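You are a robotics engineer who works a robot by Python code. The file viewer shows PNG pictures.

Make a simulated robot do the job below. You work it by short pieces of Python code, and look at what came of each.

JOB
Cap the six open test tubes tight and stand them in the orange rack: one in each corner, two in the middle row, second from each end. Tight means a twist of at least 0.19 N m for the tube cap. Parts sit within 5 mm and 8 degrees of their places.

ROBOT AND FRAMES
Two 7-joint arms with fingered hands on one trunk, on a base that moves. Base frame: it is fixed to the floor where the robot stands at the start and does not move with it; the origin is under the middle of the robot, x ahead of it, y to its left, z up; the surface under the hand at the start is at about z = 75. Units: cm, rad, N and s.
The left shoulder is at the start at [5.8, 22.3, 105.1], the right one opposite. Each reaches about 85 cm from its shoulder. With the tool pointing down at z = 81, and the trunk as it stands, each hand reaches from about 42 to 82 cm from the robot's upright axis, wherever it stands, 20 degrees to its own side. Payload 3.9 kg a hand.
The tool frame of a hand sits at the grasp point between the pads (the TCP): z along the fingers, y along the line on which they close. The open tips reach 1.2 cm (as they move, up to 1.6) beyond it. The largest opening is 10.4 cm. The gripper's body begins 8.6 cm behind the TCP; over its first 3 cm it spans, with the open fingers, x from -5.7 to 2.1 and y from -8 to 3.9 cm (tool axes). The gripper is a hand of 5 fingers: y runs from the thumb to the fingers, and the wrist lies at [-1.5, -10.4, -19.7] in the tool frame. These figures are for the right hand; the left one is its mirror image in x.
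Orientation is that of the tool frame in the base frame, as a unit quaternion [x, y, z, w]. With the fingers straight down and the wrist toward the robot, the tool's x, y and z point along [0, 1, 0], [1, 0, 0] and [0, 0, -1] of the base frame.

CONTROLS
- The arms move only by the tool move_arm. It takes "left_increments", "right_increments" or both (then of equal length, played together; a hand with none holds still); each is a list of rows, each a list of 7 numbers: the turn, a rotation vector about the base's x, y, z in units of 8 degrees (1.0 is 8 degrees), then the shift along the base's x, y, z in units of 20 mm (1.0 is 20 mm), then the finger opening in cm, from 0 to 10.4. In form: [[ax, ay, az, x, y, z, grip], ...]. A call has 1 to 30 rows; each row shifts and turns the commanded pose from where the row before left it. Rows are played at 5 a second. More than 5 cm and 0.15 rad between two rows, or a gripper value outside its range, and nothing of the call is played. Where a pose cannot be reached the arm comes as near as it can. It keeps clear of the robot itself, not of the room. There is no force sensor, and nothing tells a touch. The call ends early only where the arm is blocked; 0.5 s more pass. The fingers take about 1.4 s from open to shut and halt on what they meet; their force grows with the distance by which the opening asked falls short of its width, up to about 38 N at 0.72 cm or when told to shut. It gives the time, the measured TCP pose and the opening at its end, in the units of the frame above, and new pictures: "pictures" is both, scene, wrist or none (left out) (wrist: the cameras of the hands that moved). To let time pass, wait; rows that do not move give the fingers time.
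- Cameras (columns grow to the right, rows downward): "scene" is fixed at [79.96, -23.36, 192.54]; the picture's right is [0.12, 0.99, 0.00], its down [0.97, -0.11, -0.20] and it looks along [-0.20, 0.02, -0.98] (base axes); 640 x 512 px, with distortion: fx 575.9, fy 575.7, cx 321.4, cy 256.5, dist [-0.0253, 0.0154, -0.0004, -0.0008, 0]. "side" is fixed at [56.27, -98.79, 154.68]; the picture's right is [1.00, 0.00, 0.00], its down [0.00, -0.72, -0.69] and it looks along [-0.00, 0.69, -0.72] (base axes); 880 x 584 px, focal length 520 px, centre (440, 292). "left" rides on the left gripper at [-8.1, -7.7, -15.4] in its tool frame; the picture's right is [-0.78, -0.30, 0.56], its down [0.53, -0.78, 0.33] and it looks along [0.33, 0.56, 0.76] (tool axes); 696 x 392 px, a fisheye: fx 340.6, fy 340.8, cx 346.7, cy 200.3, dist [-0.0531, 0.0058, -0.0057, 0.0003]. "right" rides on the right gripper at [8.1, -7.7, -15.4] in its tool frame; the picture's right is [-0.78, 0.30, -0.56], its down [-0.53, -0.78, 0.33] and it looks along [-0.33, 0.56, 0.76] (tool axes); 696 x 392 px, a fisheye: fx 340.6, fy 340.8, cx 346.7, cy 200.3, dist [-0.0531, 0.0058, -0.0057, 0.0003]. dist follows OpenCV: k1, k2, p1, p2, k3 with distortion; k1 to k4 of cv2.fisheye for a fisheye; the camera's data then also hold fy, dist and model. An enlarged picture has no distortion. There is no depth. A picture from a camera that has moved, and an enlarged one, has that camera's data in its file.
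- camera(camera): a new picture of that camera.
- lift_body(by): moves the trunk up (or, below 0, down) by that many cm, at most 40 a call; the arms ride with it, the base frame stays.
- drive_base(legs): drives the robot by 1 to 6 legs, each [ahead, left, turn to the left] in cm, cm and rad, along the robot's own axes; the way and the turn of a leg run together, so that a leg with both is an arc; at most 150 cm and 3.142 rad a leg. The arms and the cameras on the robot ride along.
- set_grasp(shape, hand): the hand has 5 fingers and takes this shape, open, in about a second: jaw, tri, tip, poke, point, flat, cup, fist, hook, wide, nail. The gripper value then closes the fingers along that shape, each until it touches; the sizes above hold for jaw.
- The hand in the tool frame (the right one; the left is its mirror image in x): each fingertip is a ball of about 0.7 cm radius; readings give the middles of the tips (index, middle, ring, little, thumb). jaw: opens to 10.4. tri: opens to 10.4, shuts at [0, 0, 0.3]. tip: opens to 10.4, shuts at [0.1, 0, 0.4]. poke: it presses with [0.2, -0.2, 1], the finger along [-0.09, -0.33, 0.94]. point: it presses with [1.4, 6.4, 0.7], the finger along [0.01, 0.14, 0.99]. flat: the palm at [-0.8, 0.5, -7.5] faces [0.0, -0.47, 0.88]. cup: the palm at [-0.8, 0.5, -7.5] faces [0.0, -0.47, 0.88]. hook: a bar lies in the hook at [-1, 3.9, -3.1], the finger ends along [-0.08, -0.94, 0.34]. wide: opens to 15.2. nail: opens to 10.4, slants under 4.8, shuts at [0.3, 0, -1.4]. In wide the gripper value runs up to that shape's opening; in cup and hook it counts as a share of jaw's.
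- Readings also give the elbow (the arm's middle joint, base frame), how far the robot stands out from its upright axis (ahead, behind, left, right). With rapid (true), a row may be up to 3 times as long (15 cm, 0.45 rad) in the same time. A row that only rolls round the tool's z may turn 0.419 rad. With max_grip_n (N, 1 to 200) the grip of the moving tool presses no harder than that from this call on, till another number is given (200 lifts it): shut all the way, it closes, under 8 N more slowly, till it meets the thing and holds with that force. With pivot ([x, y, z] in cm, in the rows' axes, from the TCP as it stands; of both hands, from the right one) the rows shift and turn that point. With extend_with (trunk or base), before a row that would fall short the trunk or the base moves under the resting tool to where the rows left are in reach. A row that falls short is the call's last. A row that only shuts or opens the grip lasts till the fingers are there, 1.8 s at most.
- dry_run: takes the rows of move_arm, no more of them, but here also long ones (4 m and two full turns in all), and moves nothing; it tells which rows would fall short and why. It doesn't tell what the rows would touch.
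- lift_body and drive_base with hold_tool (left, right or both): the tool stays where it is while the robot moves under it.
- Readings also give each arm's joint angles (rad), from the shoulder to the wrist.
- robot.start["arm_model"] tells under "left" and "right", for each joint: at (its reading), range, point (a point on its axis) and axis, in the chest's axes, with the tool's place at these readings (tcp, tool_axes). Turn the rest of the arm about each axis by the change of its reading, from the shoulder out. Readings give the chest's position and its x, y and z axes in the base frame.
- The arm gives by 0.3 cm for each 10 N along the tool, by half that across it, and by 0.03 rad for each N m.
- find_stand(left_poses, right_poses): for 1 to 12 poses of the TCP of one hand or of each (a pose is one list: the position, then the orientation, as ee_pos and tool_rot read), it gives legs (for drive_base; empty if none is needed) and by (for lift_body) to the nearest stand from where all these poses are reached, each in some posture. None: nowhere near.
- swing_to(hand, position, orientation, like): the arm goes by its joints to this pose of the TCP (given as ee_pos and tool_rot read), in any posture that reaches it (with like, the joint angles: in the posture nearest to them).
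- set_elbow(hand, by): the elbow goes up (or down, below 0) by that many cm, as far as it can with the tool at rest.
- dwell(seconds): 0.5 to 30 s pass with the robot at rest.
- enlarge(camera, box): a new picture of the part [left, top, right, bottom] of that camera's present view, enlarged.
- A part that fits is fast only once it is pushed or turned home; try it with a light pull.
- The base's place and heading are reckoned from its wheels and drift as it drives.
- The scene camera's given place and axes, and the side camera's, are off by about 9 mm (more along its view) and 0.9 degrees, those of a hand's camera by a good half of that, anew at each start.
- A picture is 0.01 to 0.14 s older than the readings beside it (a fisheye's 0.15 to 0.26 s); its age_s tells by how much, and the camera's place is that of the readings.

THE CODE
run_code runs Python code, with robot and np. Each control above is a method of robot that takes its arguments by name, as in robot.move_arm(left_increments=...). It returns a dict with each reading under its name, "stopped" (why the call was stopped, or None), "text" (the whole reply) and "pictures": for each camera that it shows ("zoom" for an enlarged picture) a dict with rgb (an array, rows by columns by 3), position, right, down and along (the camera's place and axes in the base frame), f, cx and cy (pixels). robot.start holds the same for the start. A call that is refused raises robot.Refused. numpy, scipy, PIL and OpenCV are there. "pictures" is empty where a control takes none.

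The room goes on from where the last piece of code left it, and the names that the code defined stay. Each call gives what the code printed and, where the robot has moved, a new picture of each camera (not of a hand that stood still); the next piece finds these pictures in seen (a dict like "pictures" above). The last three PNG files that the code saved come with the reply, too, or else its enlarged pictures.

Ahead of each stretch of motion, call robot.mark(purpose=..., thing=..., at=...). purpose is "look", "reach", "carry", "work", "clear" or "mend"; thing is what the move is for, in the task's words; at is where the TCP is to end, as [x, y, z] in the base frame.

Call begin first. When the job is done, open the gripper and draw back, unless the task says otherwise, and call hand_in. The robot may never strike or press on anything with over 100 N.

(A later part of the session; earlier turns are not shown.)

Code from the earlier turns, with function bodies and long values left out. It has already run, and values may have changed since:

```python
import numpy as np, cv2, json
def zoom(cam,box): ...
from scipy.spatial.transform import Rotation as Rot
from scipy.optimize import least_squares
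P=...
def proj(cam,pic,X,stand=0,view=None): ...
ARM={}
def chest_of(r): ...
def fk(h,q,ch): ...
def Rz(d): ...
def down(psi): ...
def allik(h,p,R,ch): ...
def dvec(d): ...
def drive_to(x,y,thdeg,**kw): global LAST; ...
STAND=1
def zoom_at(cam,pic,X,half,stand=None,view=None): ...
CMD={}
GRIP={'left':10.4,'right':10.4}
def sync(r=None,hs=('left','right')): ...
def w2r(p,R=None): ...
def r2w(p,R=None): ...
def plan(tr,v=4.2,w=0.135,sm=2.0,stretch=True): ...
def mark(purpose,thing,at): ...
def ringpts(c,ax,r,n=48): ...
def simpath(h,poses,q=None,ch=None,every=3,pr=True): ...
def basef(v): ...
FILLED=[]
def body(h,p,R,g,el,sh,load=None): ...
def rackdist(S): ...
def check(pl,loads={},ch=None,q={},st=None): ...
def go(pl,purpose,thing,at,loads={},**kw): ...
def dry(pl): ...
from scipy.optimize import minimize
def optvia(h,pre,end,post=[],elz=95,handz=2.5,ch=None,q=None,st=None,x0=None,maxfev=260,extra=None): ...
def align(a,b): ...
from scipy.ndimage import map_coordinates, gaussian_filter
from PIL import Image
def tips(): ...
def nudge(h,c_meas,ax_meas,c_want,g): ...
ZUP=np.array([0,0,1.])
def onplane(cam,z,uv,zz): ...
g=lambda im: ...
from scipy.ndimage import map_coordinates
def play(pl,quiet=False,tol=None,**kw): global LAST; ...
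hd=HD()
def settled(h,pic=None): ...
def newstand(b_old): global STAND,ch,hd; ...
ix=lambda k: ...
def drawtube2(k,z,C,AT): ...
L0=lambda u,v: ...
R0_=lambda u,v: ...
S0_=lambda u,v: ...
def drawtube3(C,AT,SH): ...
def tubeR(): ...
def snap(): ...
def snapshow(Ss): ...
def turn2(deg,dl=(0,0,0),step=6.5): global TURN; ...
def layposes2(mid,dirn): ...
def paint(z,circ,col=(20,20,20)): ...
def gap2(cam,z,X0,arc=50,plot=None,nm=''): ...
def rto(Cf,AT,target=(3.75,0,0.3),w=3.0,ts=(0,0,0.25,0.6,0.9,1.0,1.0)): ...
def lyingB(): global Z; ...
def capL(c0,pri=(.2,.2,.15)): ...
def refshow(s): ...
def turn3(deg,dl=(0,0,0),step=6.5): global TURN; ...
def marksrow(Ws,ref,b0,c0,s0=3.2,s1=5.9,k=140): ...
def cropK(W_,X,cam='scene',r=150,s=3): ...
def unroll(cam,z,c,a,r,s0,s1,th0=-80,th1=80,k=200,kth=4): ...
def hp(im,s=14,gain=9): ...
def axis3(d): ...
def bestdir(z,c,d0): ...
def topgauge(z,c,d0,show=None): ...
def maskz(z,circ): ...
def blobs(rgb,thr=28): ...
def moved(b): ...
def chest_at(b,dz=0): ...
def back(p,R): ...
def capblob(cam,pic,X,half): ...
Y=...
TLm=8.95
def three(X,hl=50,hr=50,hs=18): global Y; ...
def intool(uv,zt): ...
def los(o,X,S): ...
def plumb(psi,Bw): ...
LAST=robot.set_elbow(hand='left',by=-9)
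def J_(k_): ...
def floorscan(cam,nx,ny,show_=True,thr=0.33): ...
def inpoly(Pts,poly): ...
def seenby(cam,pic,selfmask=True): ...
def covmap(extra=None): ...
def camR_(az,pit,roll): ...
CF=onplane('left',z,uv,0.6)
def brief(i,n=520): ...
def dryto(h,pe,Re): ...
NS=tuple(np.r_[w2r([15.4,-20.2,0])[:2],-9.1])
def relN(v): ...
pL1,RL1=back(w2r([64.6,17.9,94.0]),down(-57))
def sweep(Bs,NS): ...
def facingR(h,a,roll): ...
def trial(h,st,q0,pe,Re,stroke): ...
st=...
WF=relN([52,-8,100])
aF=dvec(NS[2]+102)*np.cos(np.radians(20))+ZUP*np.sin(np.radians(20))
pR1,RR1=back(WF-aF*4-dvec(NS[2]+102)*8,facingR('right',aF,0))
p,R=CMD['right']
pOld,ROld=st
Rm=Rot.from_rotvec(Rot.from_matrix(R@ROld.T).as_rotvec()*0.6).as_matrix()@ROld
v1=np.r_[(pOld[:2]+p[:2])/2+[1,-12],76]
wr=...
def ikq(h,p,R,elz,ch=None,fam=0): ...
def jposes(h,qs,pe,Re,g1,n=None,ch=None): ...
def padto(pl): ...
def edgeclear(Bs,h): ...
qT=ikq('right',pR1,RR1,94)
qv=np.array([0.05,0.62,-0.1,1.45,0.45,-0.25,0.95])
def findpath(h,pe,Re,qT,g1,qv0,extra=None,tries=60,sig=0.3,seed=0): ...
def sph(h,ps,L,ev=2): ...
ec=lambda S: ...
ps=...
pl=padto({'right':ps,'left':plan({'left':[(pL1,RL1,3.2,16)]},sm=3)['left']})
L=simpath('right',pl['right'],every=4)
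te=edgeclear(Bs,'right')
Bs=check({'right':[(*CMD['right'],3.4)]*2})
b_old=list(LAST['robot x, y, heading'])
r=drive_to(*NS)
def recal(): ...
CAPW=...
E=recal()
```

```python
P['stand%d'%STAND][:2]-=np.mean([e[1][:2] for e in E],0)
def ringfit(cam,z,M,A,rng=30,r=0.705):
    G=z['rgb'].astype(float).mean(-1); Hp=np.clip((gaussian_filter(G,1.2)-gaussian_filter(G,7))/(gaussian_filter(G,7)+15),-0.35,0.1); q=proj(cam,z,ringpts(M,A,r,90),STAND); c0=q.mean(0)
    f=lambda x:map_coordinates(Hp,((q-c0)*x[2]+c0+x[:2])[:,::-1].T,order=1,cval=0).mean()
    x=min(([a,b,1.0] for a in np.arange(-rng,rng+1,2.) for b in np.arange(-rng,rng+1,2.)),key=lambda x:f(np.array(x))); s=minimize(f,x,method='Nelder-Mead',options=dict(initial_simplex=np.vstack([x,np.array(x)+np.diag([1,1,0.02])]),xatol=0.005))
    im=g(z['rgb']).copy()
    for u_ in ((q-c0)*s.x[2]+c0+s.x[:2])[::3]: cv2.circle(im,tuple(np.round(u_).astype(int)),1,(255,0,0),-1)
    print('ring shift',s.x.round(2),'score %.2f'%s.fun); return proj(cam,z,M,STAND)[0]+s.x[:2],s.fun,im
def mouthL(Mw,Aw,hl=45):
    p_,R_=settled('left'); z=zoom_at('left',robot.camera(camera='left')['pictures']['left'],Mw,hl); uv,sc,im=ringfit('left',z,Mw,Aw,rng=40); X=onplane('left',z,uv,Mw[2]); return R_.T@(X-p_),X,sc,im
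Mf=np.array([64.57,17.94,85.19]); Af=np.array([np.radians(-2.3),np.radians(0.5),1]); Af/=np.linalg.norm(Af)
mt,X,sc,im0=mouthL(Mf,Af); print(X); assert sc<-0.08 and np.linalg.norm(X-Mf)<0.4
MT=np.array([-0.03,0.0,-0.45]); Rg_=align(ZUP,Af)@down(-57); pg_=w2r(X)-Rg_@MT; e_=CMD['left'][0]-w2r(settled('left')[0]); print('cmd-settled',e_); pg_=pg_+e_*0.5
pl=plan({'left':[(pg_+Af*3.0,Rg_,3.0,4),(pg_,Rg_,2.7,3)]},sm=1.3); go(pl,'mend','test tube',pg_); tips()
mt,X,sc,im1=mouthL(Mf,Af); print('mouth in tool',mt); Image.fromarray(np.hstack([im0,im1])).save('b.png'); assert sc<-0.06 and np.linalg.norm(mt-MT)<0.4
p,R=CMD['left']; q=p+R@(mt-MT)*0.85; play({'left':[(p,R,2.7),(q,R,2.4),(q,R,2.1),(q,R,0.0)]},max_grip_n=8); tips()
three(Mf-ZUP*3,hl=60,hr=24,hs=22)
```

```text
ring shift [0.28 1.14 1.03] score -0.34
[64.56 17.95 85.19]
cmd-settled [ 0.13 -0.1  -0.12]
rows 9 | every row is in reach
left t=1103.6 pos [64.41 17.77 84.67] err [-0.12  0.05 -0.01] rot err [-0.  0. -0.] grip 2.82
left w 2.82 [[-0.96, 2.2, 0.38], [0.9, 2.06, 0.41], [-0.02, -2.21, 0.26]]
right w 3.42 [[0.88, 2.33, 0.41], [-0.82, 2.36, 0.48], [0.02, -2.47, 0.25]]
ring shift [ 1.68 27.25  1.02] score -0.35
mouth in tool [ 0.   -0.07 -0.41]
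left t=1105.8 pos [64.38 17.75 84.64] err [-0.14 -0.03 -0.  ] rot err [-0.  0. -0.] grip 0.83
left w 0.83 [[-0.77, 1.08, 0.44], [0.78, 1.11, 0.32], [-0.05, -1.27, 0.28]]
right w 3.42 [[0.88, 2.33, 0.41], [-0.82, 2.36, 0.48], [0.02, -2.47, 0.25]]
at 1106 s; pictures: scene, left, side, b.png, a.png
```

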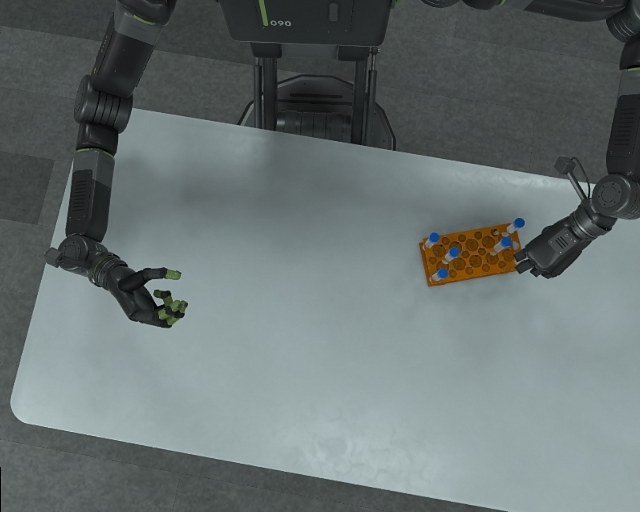

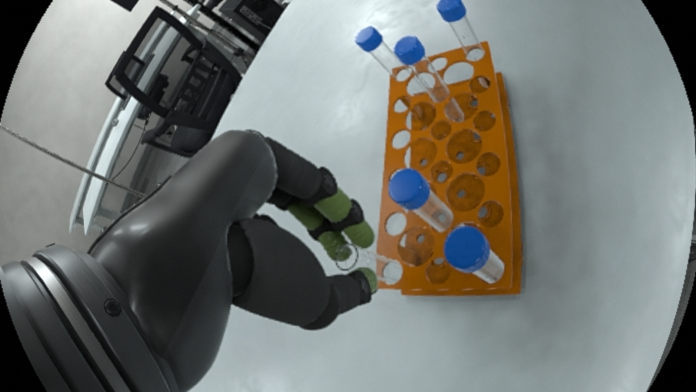

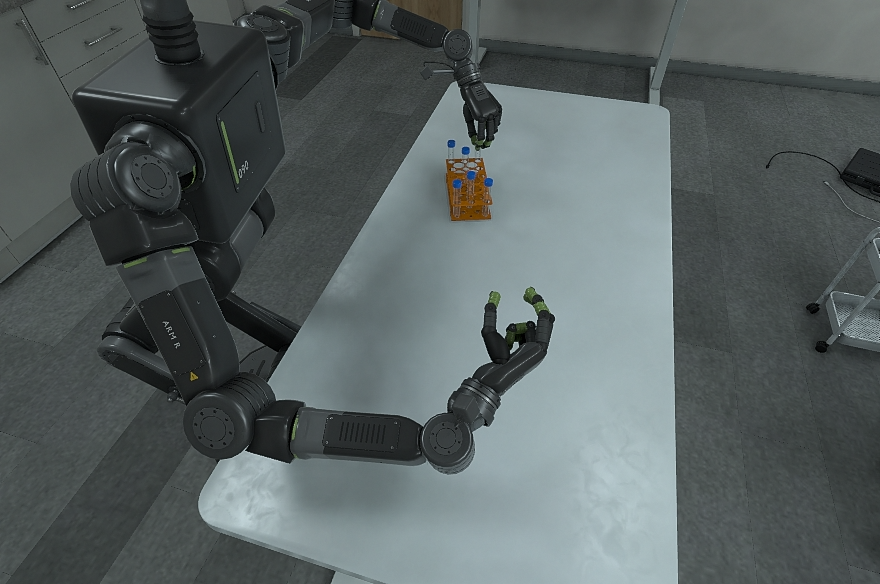

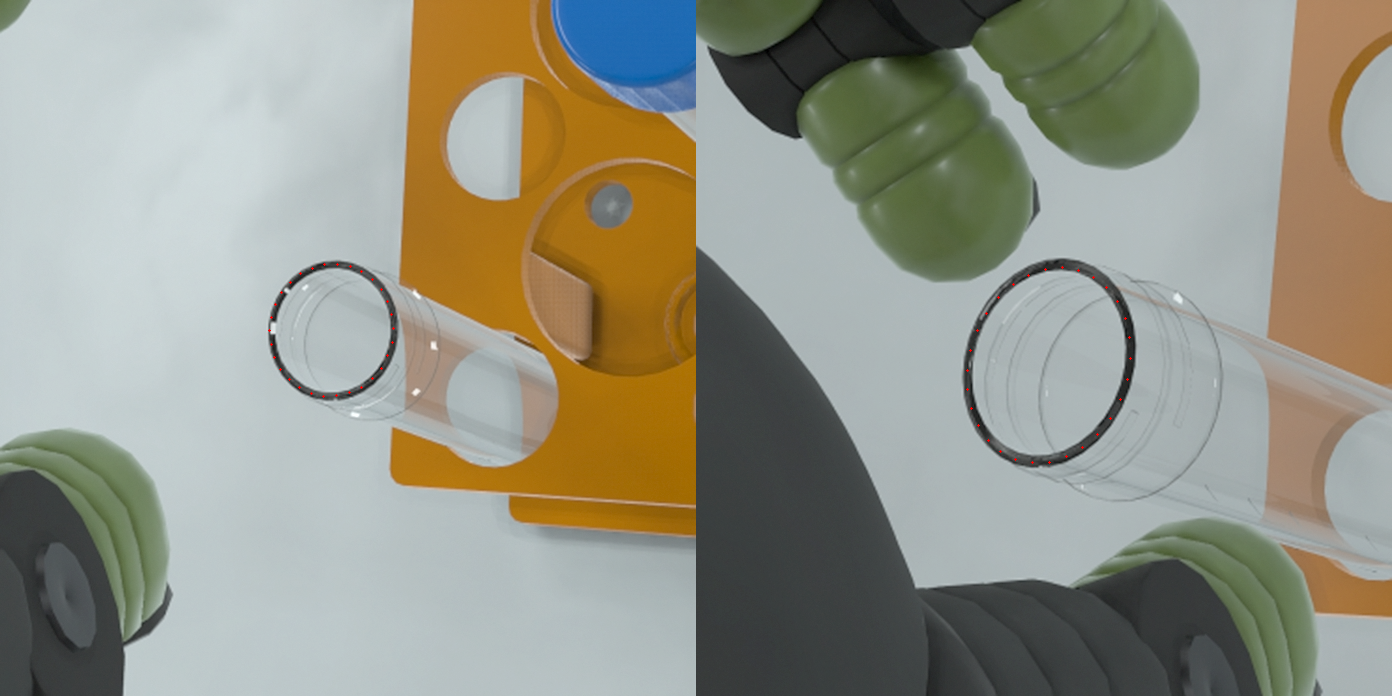

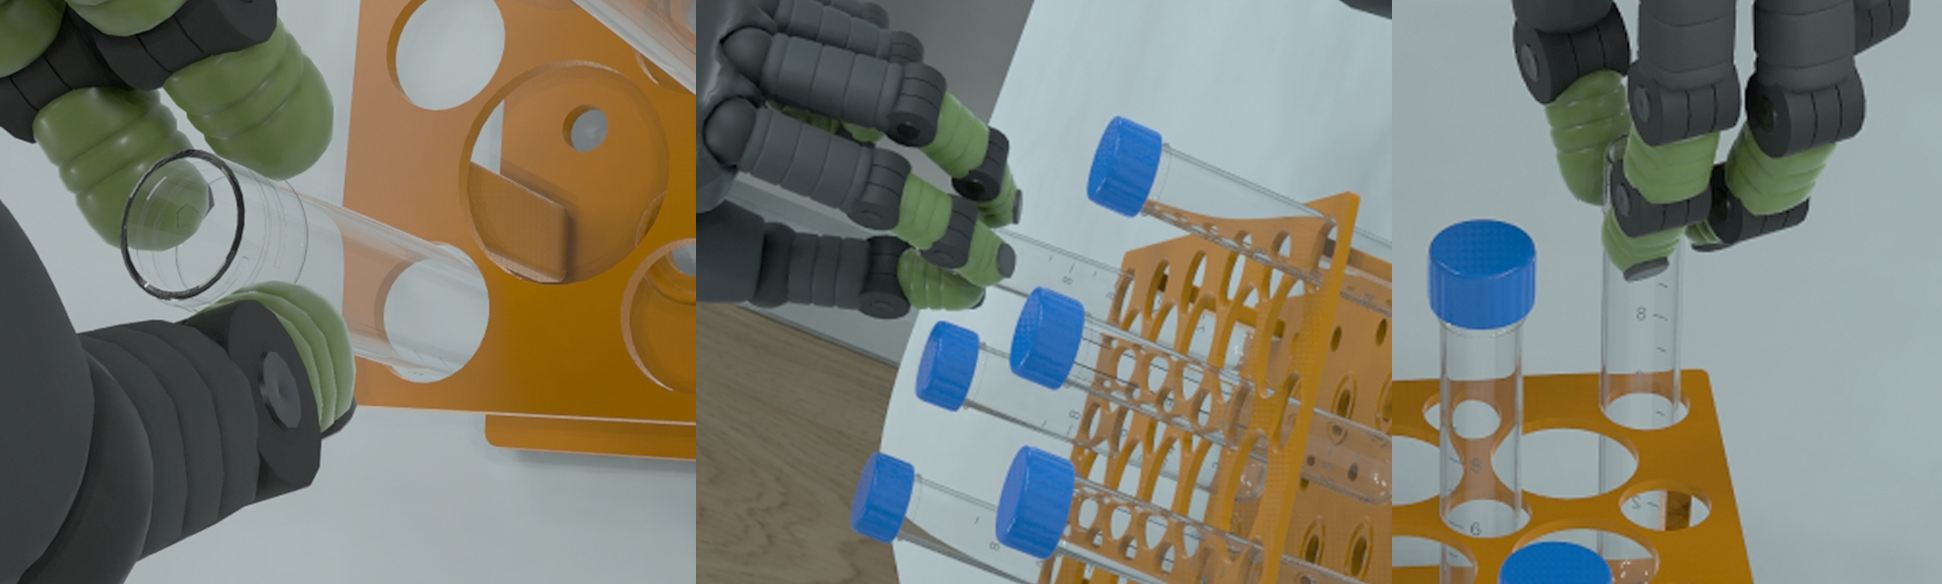

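```python
FILLED=[k for k in FILLED if k!=ix('f')]; WF=basef([52,-8,100]); aF=dvec(hd+102)*np.cos(np.radians(20))+ZUP*np.sin(np.radians(20))
p,R=CMD['left']; LOADL={'left':((0,0,-0.4),(0,0,8.5))}; RLf=facingR('left',-aF,-90); pLf=WF+aF*4; RRf=facingR('right',aF,0)
def exL(ps,L):
    c=8*max(0,max(l[0][5] for l in L)+0.45); ch=chest_of(LAST)
    for p_,R_,_ in ps[5::2]: c+=0.6*max(0,3-rackdist(np.array([np.r_[p_+R_[:,2]*s_,0.8] for s_ in(5,8.5)])))
    return c
wl=optvia('left',[(p+Af*12+[1.5,0,0],R,0.0,3)],(pLf,RLf,0.0),elz=100,maxfev=200,extra=exL)
pl1=plan({'left':[(p+Af*0.6+[0.07,0,0],R,0.0,2),(p+Af*5.6+[0.07,0,0],R,0.0,5)]},sm=1.2)['left']
pl=plan({'left':[(p+Af*0.6+[0.07,0,0],R,0.0,2),(p+Af*6.2+[0.07,0,0],R,0.0,5)]+wl,'right':[(None,None,3.4,18),(WF-aF*7.85,RRf,3.2,7)]},sm=1.6,v=3.6); Bs=check(pl,loads=LOADL); L=simpath('left',pl['left'],every=5)
print(np.round([rackdist(np.array([np.r_[r2w(p_)+R_[:,2]*8.5,0.8]])) for p_,R_,_ in pl['left']],1)); assert max(l[3] for l in L[1:])<0.3
go(pl,'mend','test tube',pLf); tips(); print(LAST['left_joint angles'],LAST['right_joint angles'])
p_,R_=settled('left'); three(p_+R_[:,2]*5.5,hl=85,hr=75,hs=34)
```

```text
left via [ 0.13 -0.08  0.17 -0.21 -0.01 -0.36] cost 2.13
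left: arm-table 24.5 hand-table 0.1 rack -1.0(row 0) joint margin 0.15(j7) maxdq 0.19 ikerr 0.000 end q [ 1.86  0.49 -1.74  1.65  1.91 -0.93  2.86] elbow [ 52.  11. 120.]
right: arm-table 6.8 hand-table 8.5 rack 42.8(row 33) joint margin 0.40(j5) maxdq 0.01 ikerr 0.000 end q [ 0.51  0.51 -0.29  1.31  2.44 -0.99  0.12] elbow [ 26. -60.  89.]
left-right clearance [33.6 33.6 33.6 33.6 33.6 33.6 33.6 33.6 33.6 33.6 33.6 33.6 33.6 33.6 33.6 33.6 33.6 33.6 33.6 33.6 32.6 30.1 27.7 25.2 22.5 19.7 16.9 14.2 11.6  9.   6.6  4.3  2.5  2. ]
left 0 [ 1.32  1.48 -1.53  1.6   2.1  -0.83 -1.02] el [ 31.  33. 112.] err 0.000 dq 0.01
left 5 [ 1.37  1.51 -1.5   1.63  2.07 -0.9  -0.96] el [ 30.  34. 113.] err 0.000 dq 0.03
left 10 [ 1.49  1.51 -1.4   1.62  2.03 -1.09 -0.85] el [ 30.  34. 113.] err 0.000 dq 0.05
left 15 [ 1.6   1.24 -1.4   1.59  1.97 -1.26 -0.09] el [ 38.  30. 114.] err 0.000 dq 0.16
left 20 [ 1.62  0.96 -1.45  1.51  2.08 -1.23  0.65] el [ 45.  24. 114.] err 0.000 dq 0.15
left 25 [ 1.71  0.84 -1.58  1.65  1.98 -1.07  1.55] el [ 48.  21. 115.] err 0.000 dq 0.19
left 30 [ 1.81  0.62 -1.7   1.68  1.91 -0.96  2.47] el [ 51.  15. 118.] err 0.000 dq 0.18
left 33 [ 1.86  0.49 -1.74  1.65  1.91 -0.93  2.86] el [ 52.  11. 120.] err 0.000 dq 0.06
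[-0.8 -0.8 -0.8 -0.8 -0.8 -0.8 -0.4  0.7  2.   3.5  3.9  4.1  3.4  4.1  4.7  4.4  5.5  6.9  9.1 12.  14.8 17.  19.3 21.5 23.8 26.  28.2 30.4 32.5 34.6 36.6 38.6 40.2 40.8]
rows 33 | every row is in reach
left t=1109.9 pos [66.02  3.06 99.03] err [-0.16  0.03  0.05] rot err [ 0.  0. -0.] grip 0.95
right t=1109.9 pos [ 66.09 -47.16  98.48] err [ 0.02 -0.04  0.  ] rot err [ 0.   -0.   -0.01] grip 3.42
left t=1114.5 pos [ 65.14 -32.18 101.28] err [ 0.01 -0.17 -0.09] rot err [ 0. -0. -0.] grip 0.70
right t=1114.5 pos [ 65.75 -43.2   97.22] err [-0.05 -0.08 -0.1 ] rot err [-0. -0. -0.] grip 3.25
left w 0.70 [[-0.89, 1.03, 0.38], [0.88, 1.0, 0.34], [-0.02, -1.32, 0.24]]
right w 3.25 [[0.87, 2.29, 0.4], [-0.88, 2.25, 0.42], [0.02, -2.47, 0.25]]
[1.876, 0.494, -1.766, 1.66, 1.925, -0.916, 2.854] [0.503, 0.51, -0.283, 1.325, 2.424, -0.99, 0.124]
at 1114 s; pictures: scene, right, left, side, a.png
```

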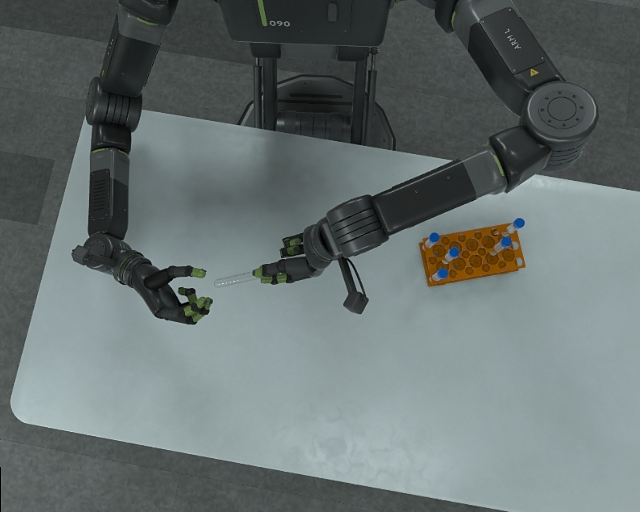

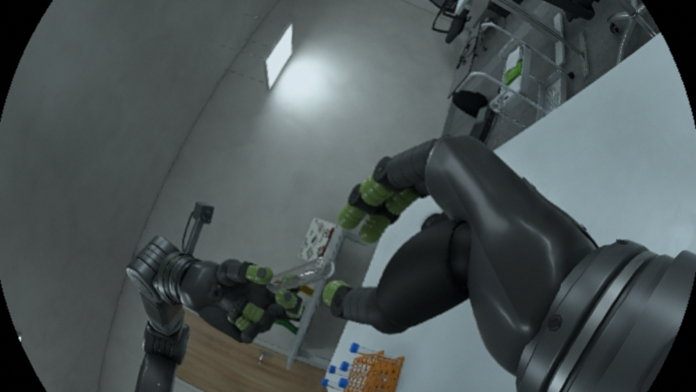

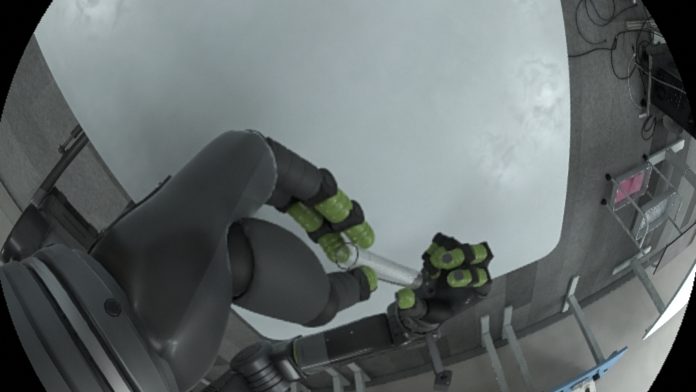

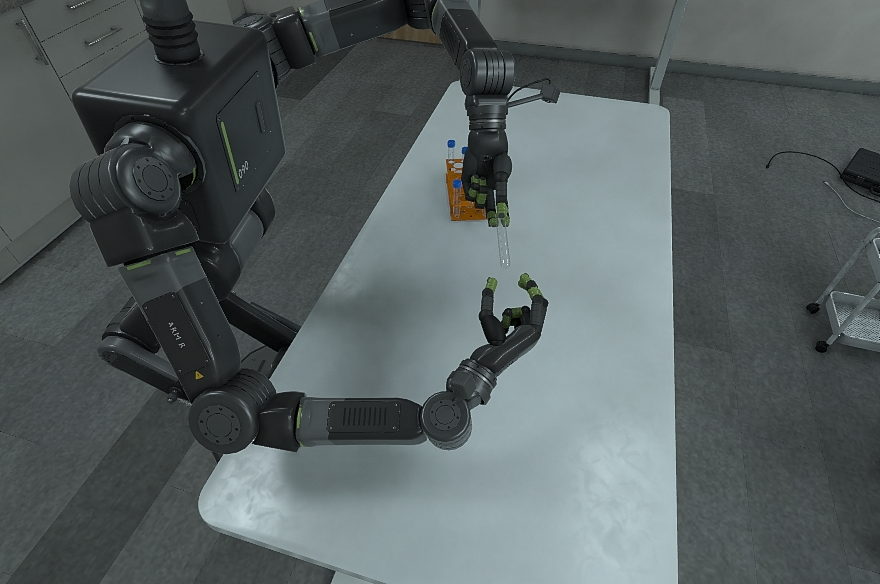

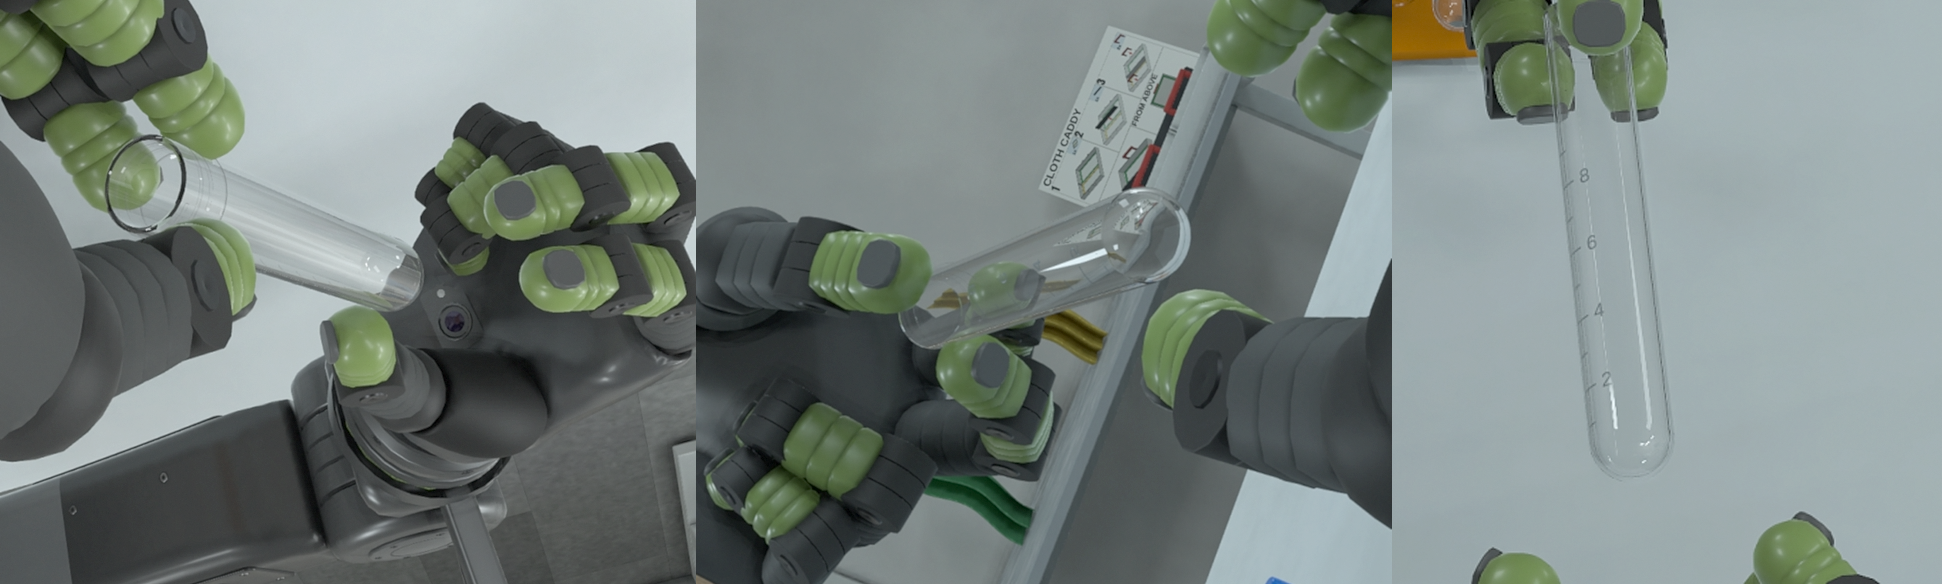

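```python
def axfit2(pts,lines,C0,A0,ref,pc=0.4,shift=0.2):
    cams=sorted({p[0] for p in pts+lines}); e1=np.cross(A0,[1,0.2,0.1]); e1/=np.linalg.norm(e1); e2=np.cross(A0,e1)
    def un_(x): a=A0+x[3]*e1+x[4]*e2; return x[:3],a/np.linalg.norm(a)
    def f(x):
        c,a=un_(x); o=list((c-C0)/pc)+list(x[3:5]/0.2); S={k:x[5+2*i:7+2*i] for i,k in enumerate(cams)}
        for k in cams: o+=list(S[k]/(shift*50 if k!=ref else 0.5))
        for k,uv,t in pts: o+=list((proj(k,Y[k],c-a*t,STAND)[0]+S[k]-uv)/2.0)
        for k,uv in lines:
            u=proj(k,Y[k],np.array([c,c-a*8]),STAND)+S[k]; d=u[1]-u[0]; n=np.array([-d[1],d[0]])/np.linalg.norm(d); o.append((np.array(uv)-u[0])@n/2.0)
        return np.array(o)
    s=least_squares(f,np.r_[C0,0,0,np.zeros(2*len(cams))]); c,a=un_(s.x); print('head',c,'axis',a.round(3),'shifts',s.x[5:].round(1),'resid',s.fun[5+2*len(cams):].round(1)); return c,a,{k:s.x[5+2*i:7+2*i] for i,k in enumerate(cams)}
M,Ax,sh_=axfit2([('left',L0(147,184),0),('right',R0_(928,314),0),('left',L0(388,275),TLm),('right',R0_(1143,236),TLm),('side',S0_(1632,438),TLm)],[('side',S0_(1602,140))],p_+R_@[0,0,-0.42],-R_[:,2],'right')
pr_,Rr_=settled('right'); B=M-Ax*TLm; bR=Rr_.T@(B-pr_); aR=Rr_.T@Ax; print('tail in right',bR,np.degrees(aR[:2]),'in left',R_.T@(M-p_),R_.T@(B-p_)); assert np.linalg.norm(bR[:2])<1.2 and 2.3<bR[2]<4.3
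BT=np.array([0.0,0.03,-0.65]); wp=nudge('right',bR,aR,BT,2.7); print(wp[0]-CMD['right'][0])
pl=plan({'right':[(wp[0]-Ax*2.6,wp[1],3.0,2),wp+(3,)]},sm=1.2); go(pl,'mend','test tube',wp[0]); tips()
pr_,Rr_=settled('right'); print('by kinematics',Rr_.T@(B-pr_)); three(B+Ax*2.0,hl=45,hr=70,hs=22)
```

```text
head [ 65.18 -31.44 101.54] axis [-0.05  0.94  0.33] shifts [  9.8 -16.3  -0.1   0.   -9.5   2.6] resid [-0.4  1.2  2.  -1.1  0.2 -0.9 -1.   0.8  0.9 -0.1 -0.7]
tail in right [ 0.03 -0.3   3.26] [-0.45  0.46] in left [ 0.18 -0.1  -0.45] [ 0.22 -0.21  8.5 ]
[-0.55  3.64  1.36]
rows 7 | every row is in reach
right t=1116.3 pos [ 65.13 -39.77  98.63] err [-0.13 -0.29 -0.05] rot err [ 0.01 -0.    0.  ] grip 2.79
left w 0.90 [[-0.89, 1.03, 0.38], [0.88, 1.0, 0.34], [0.08, -1.31, 0.26]]
right w 2.79 [[0.98, 2.08, 0.47], [-0.96, 2.04, 0.35], [0.01, -2.22, 0.33]]
by kinematics [ 0.11  0.02 -0.41]
at 1116 s; pictures: scene, right, side, a.png
```

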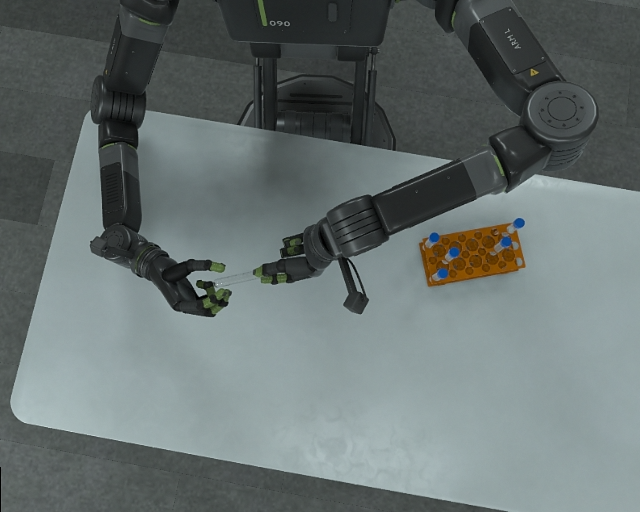

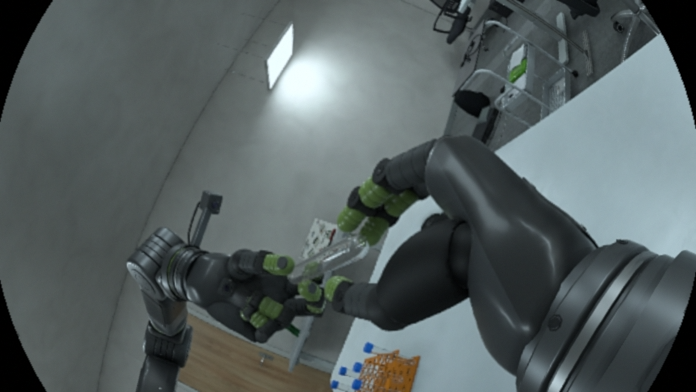

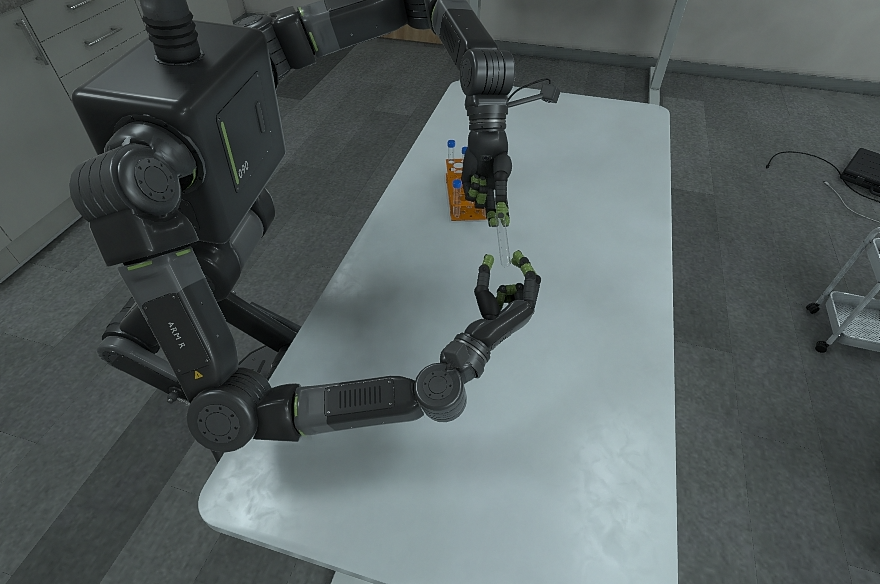

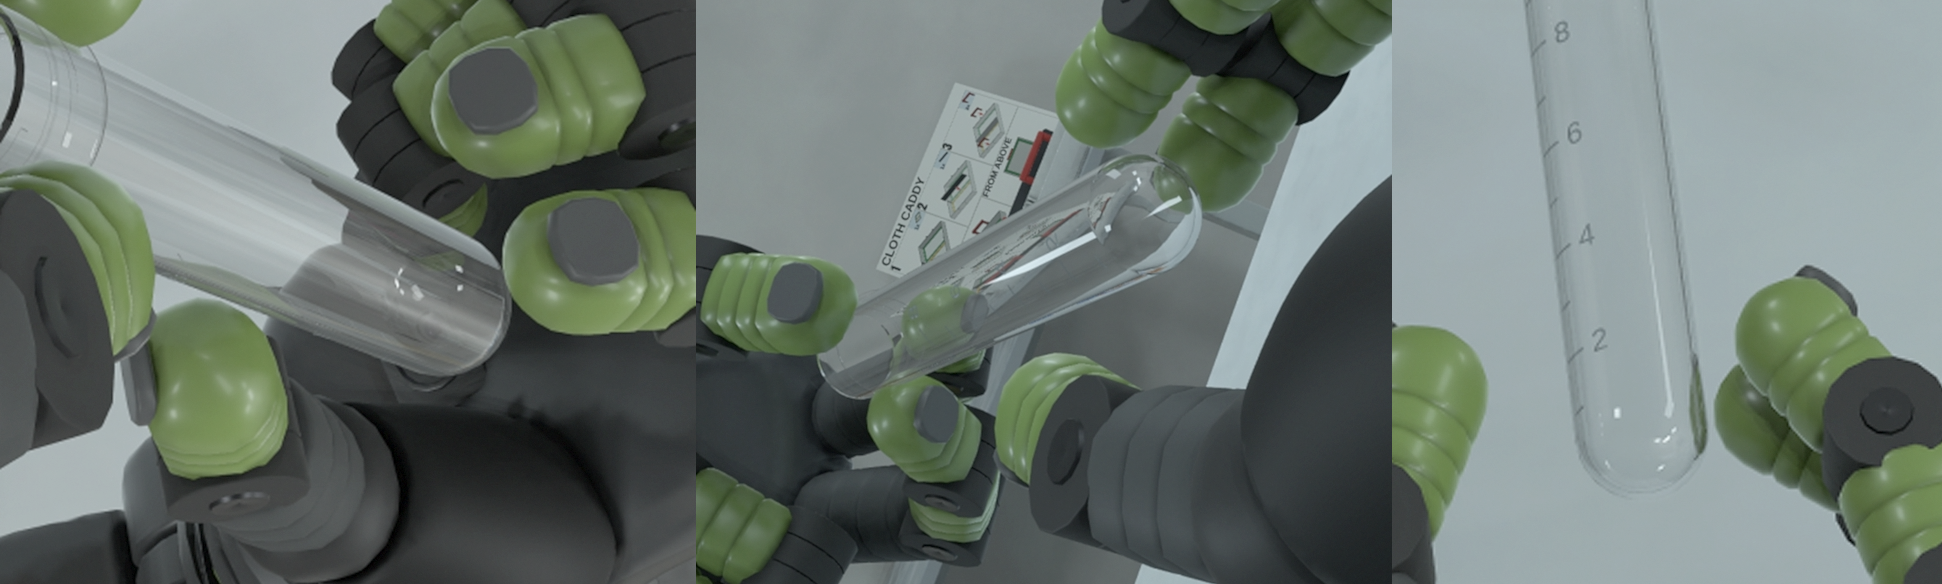

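```python
ft=np.array(LAST['right_fingertips'])[[0,1,4]]; ft=np.array([[0.88,2.07,0.41],[-0.88,2.05,0.38],[0.0,-2.17,0.28]])*0.6+ft*0.4; Tw=pr_+ft@Rr_.T
sS=np.mean([S0_(1797,340),S0_(1775,412),S0_(1425,388)]-proj('side',Y['side'],Tw,STAND),0); dL=[L0(572,265),L0(503,110),L0(218,365)]-proj('left',Y['left'],Tw,STAND); print(sS,dL); sL=dL.mean(0)
def fb(b):
    X=pr_+Rr_@b; return np.r_[(proj('right',Y['right'],X,STAND)[0]-R0_(1140,215))/2,(proj('side',Y['side'],X,STAND)[0]+sS-S0_(1642,432))/4,(proj('left',Y['left'],X,STAND)[0]+sL-L0(440,306))/7]
s=least_squares(fb,[0,0,-0.5]); print('tail in right',s.x,s.fun); assert np.linalg.norm(s.x-BT)<0.5
p,R=CMD['right']; q=p+R@(s.x-BT)*0.9; mark('mend','test tube',q); play({'right':[(p,R,2.7),(q,R,2.4),(q,R,2.1),(q,R,0.0)]},max_grip_n=9); tips()
three(B+Ax*2.0,hl=55,hr=70,hs=22)
```

```text
[-36.4   -9.86] [[-9.66 -2.74]
 [ 0.57 -0.2 ]
 [10.43 -8.66]]
tail in right [ 0.24  0.27 -0.48] [-1.01  0.05  0.47  1.4  -0.33 -1.36]
right t=1118.2 pos [ 65.32 -39.54  98.91] err [-0.15 -0.14 -0.02] rot err [ 0.01 -0.    0.  ] grip 0.95
left w 0.90 [[-0.89, 1.03, 0.38], [0.88, 1.0, 0.34], [0.0, -1.24, 0.21]]
right w 0.95 [[0.89, 0.97, 0.4], [-0.87, 1.1, 0.44], [-0.01, -1.21, 0.17]]
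at 1118 s; pictures: scene, right, side, a.png
```

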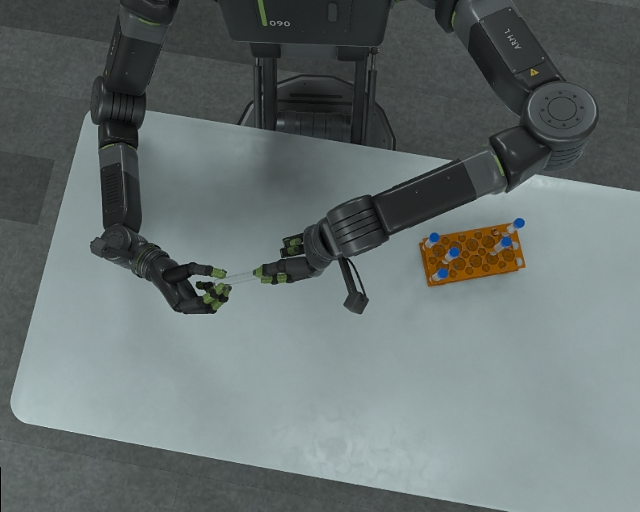

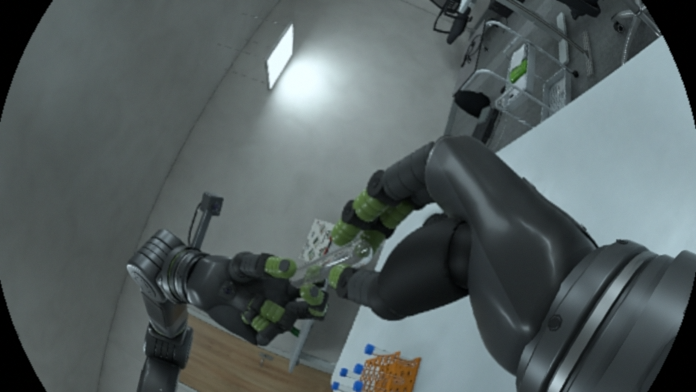

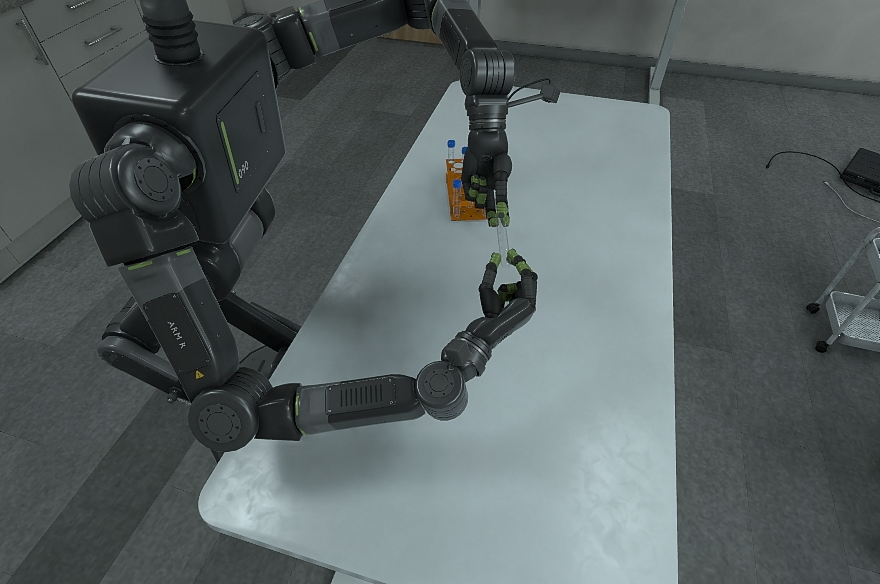

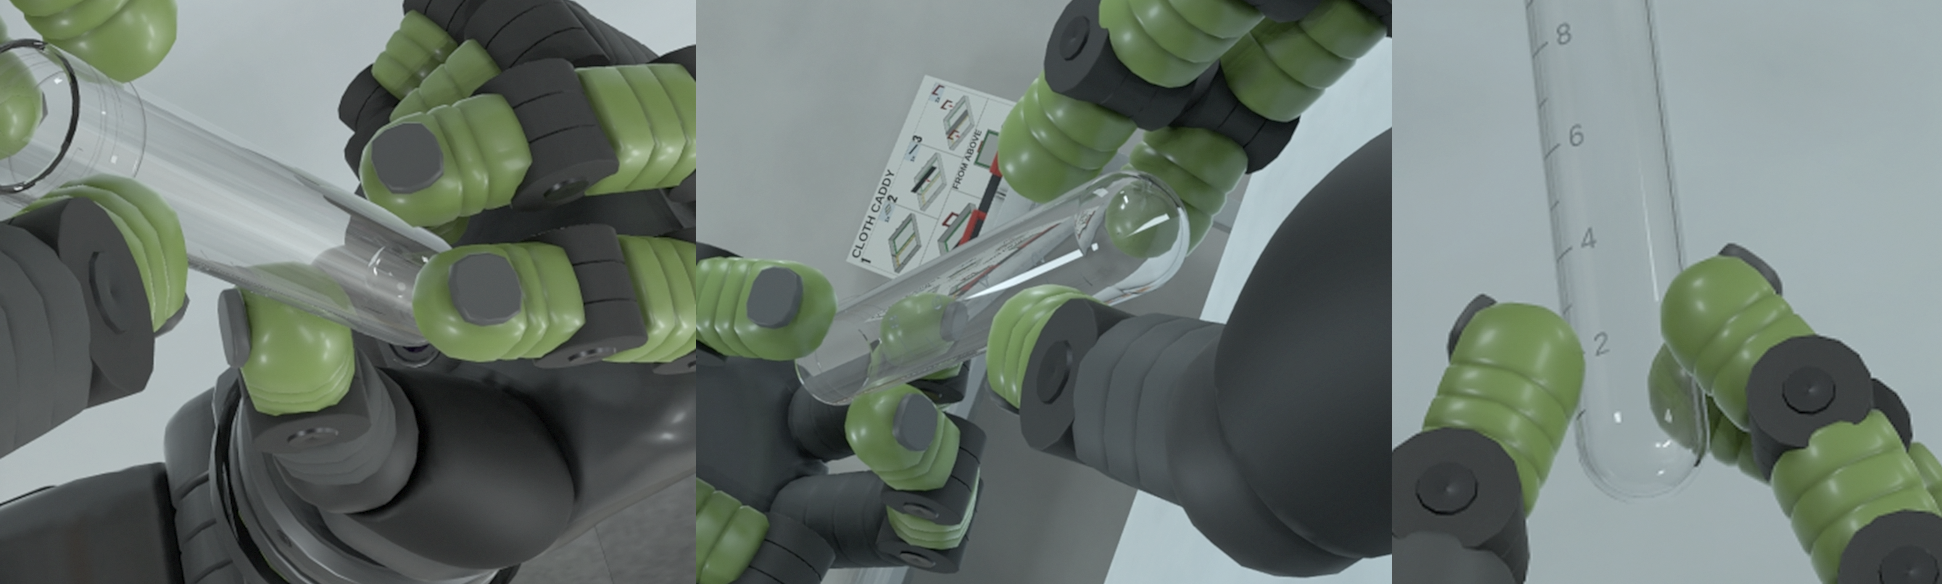

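```python
p,R=CMD['left']; qe=p-R[:,2]*7; pl=plan({'left':[(p,R,3.2,3),(qe,R,3.6,4)]},sm=1.2); go(pl,'clear','test tube',qe); tips()
pr_,Rr_=settled('right'); three(pr_+Rr_[:,2]*4.2,hl=60,hr=70,hs=33)
Mr=pr_+Rr_@[0,0,8.3]
for k_ in('right','left','side'): print(k_,proj(k_,Y[k_],Mr,STAND))
```

```text
rows 9 | every row is in reach
left t=1121.0 pos [ 64.79 -25.49 103.83] err [ 0.06 -0.05  0.07] rot err [ 0. -0. -0.] grip 3.52
left w 3.52 [[-0.89, 2.47, 0.43], [0.9, 2.5, 0.47], [-0.02, -2.51, 0.25]]
right w 0.85 [[0.89, 0.97, 0.4], [-0.91, 1.11, 0.24], [0.11, -1.16, 0.31]]
right [[249.54 365.07]]
left [[201.29 275.32]]
side [[423.75  99.36]]
at 1121 s; pictures: scene, left, side, a.png
```

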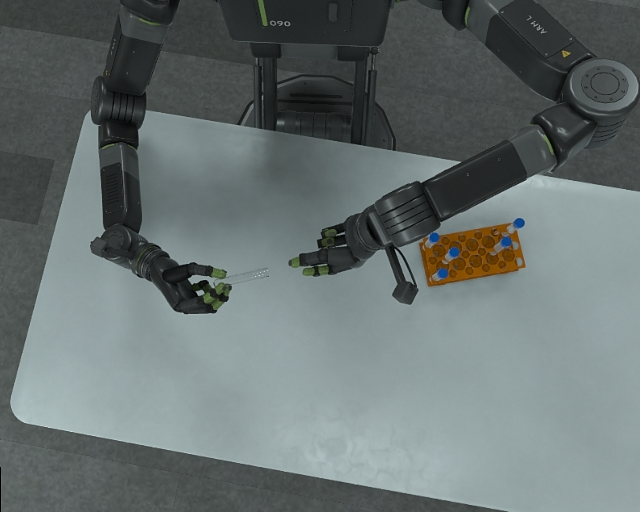

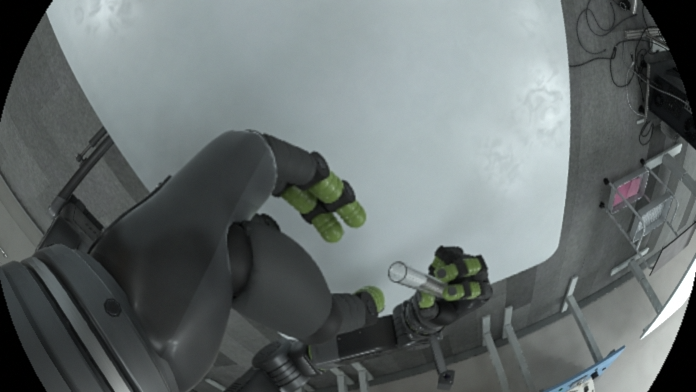

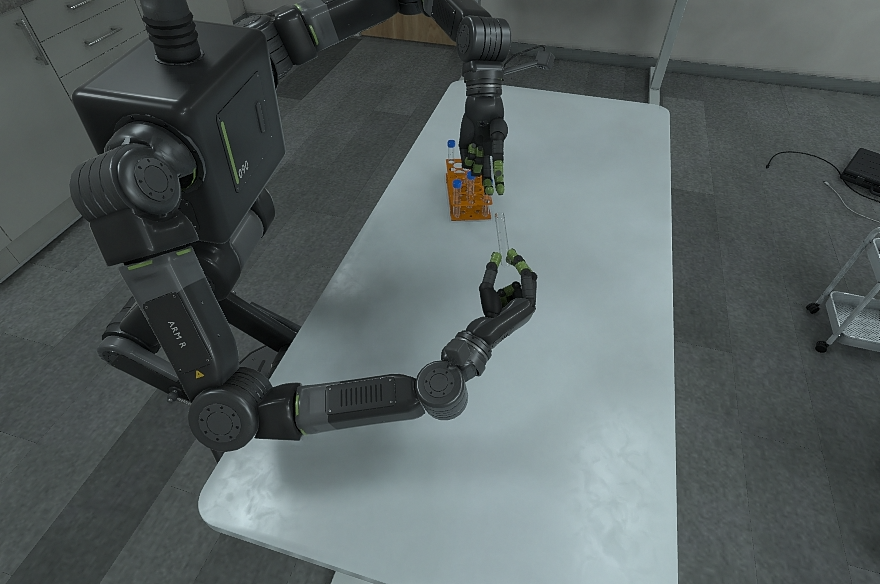

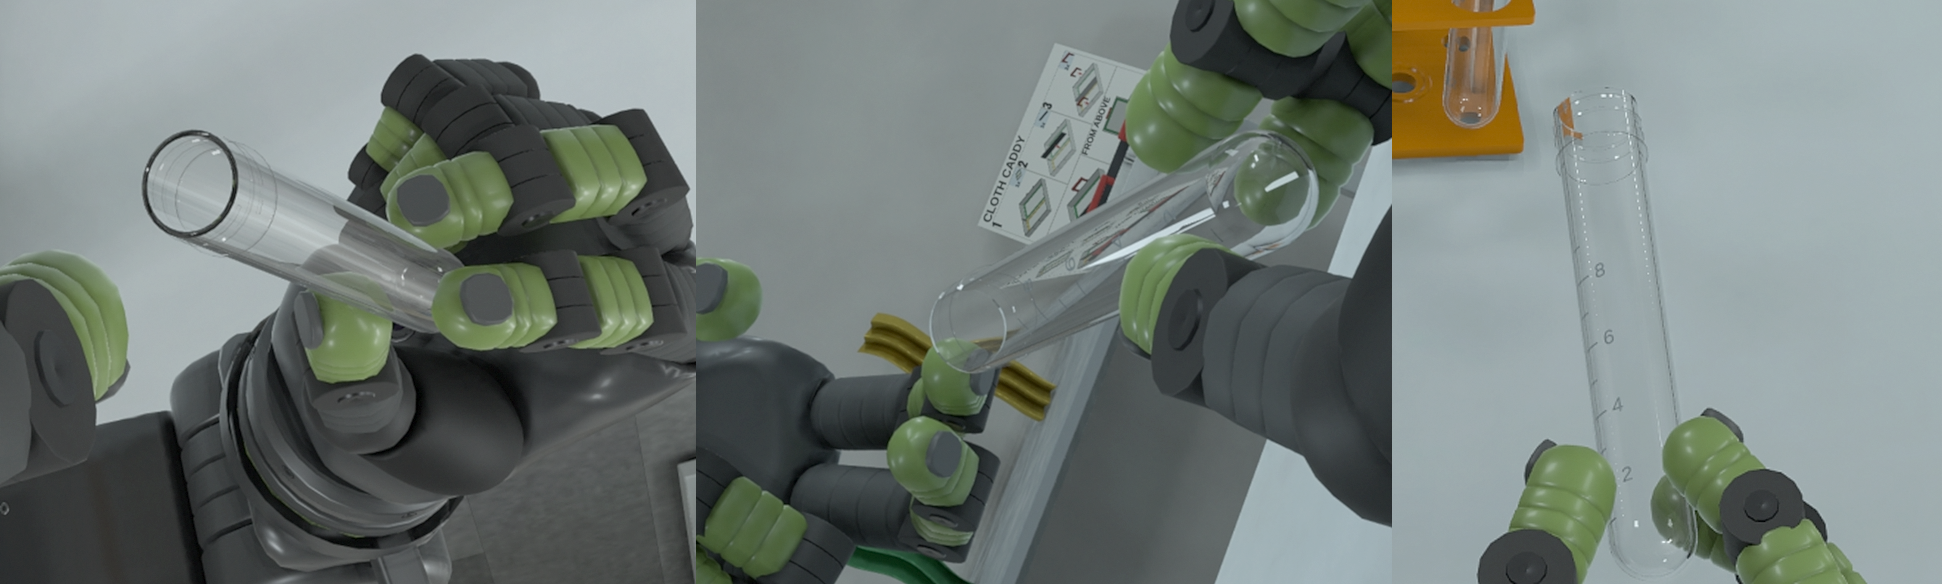

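```python
M,Ax,sh_=axfit2([('left',L0(190,184),0),('right',R0_(968,328),0),('side',S0_(1594,106),0),('right',R0_(1256,190),TLm),('side',S0_(1654,538),TLm)],[('left',L0(330,252))],Mr,Rr_[:,2],'right')
mR=Rr_.T@(M-pr_); aR=Rr_.T@Ax; print('mouth in right',mR,'tail',mR-aR*TLm,np.degrees(aR[:2])); GR0=zoom('right',[275,205,385,315])
def legs_to(pts):
    x0,y0,t0=LAST['robot x, y, heading']; o=[]
    for x,y,th in pts:
        dt=np.radians(th)-t0; d=Rz(-np.degrees(t0+dt/2))@np.array([x-x0,y-y0,0]); k=1 if abs(dt)<1e-6 else (dt/2)/np.sin(dt/2); o.append([float(d[0]*k),float(d[1]*k),float(dt)]); x0,y0,t0=x,y,np.radians(th)
    return o
tgt=CF[:2]-Rz(25)[:2,:2]@[22,-40]; print(tgt); b_home=list(LAST['robot x, y, heading']); b_old=list(b_home)
mark('mend','tube cap',[CF[0],CF[1],9.0]); LAST=robot.drive_base(legs=legs_to([(-20,-38,0),(tgt[0],tgt[1],25)])); print(LAST['stopped'],LAST['robot x, y, heading']); newstand(b_old); sync(); tips(); assert LAST['stopped'] is None
LAST=robot.lift_body(by=-25.6); print(LAST['text']); sync()
Image.fromarray(np.hstack([g(GR0['rgb']),g(zoom('right',[275,205,385,315])['rgb'])])).save('a.png')
```

```text
head [ 65.1  -31.49 101.3 ] axis [-0.07  0.95  0.29] shifts [  2.5  -7.2  -0.    0.  -13.  -11. ] resid [-0.7  1.6  0.6 -0.8  0.1  1.2 -0.5  0.6  0.1 -1.   1.6]
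mouth in right [-0.47 -0.11  8.17] tail [ 0.01  0.04 -0.76] [-3.08 -0.98]
[ -21.17 -132.85]
None [-22.82, -128.56, 0.445]
left cmd-read [-0.18  0.52 -0.1 ]
right cmd-read [-0.18  0.4   0.17]
left w 3.52 [[-0.89, 2.47, 0.43], [0.9, 2.5, 0.47], [-0.02, -2.51, 0.25]]
right w 0.84 [[0.83, 0.99, 0.38], [-1.0, 1.09, 0.29], [-0.05, -1.22, 0.29]]
time: 1132.2
left_ee_pos: [21.53, -105.6, 78.29]
left_tool_rot: [-0.263, 0.777, -0.541, 0.185]
left_grip_width: 3.52
left_shape: tri
left_fingertips: [[-0.89, 2.47, 0.43], [0.9, 2.5, 0.47], [2.51, -0.64, -5.47], [3.67, -0.82, -6.24], [-0.02, -2.51, 0.25]]
left_joint angles: [2.806, 0.789, -1.922, 2.176, 2.122, -0.878, 3.023]
left_elbow: [-10.59, -74.07, 97.91]
right_ee_pos: [29.82, -116.67, 73.48]
right_tool_rot: [-0.258, -0.516, -0.365, 0.731]
right_grip_width: 0.84
right_shape: tri
right_fingertips: [[0.73, 0.84, 0.45], [-1.0, 1.09, 0.29], [-2.48, -0.42, -6.68], [-3.79, -0.54, -6.99], [-0.05, -1.22, 0.29]]
right_joint angles: [0.576, 0.454, 0.016, 2.053, 2.028, -0.84, 0.607]
right_elbow: [9.65, -153.9, 53.23]
trunk travel left (down, up): [0.0, 39.1]
robot x, y, heading: [-22.83, -128.56, 0.445]
stands out: [58.3, 46.6, 51.4, 43.5]
chest position: [-11.73, -123.45, 84.62]
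chest axes: [[0.7751, 0.3694, -0.5125], [-0.4301, 0.9028, 0.0002], [0.4628, 0.2203, 0.8587]]
at 1132 s; pictures: scene, right, left, side, a.png
```

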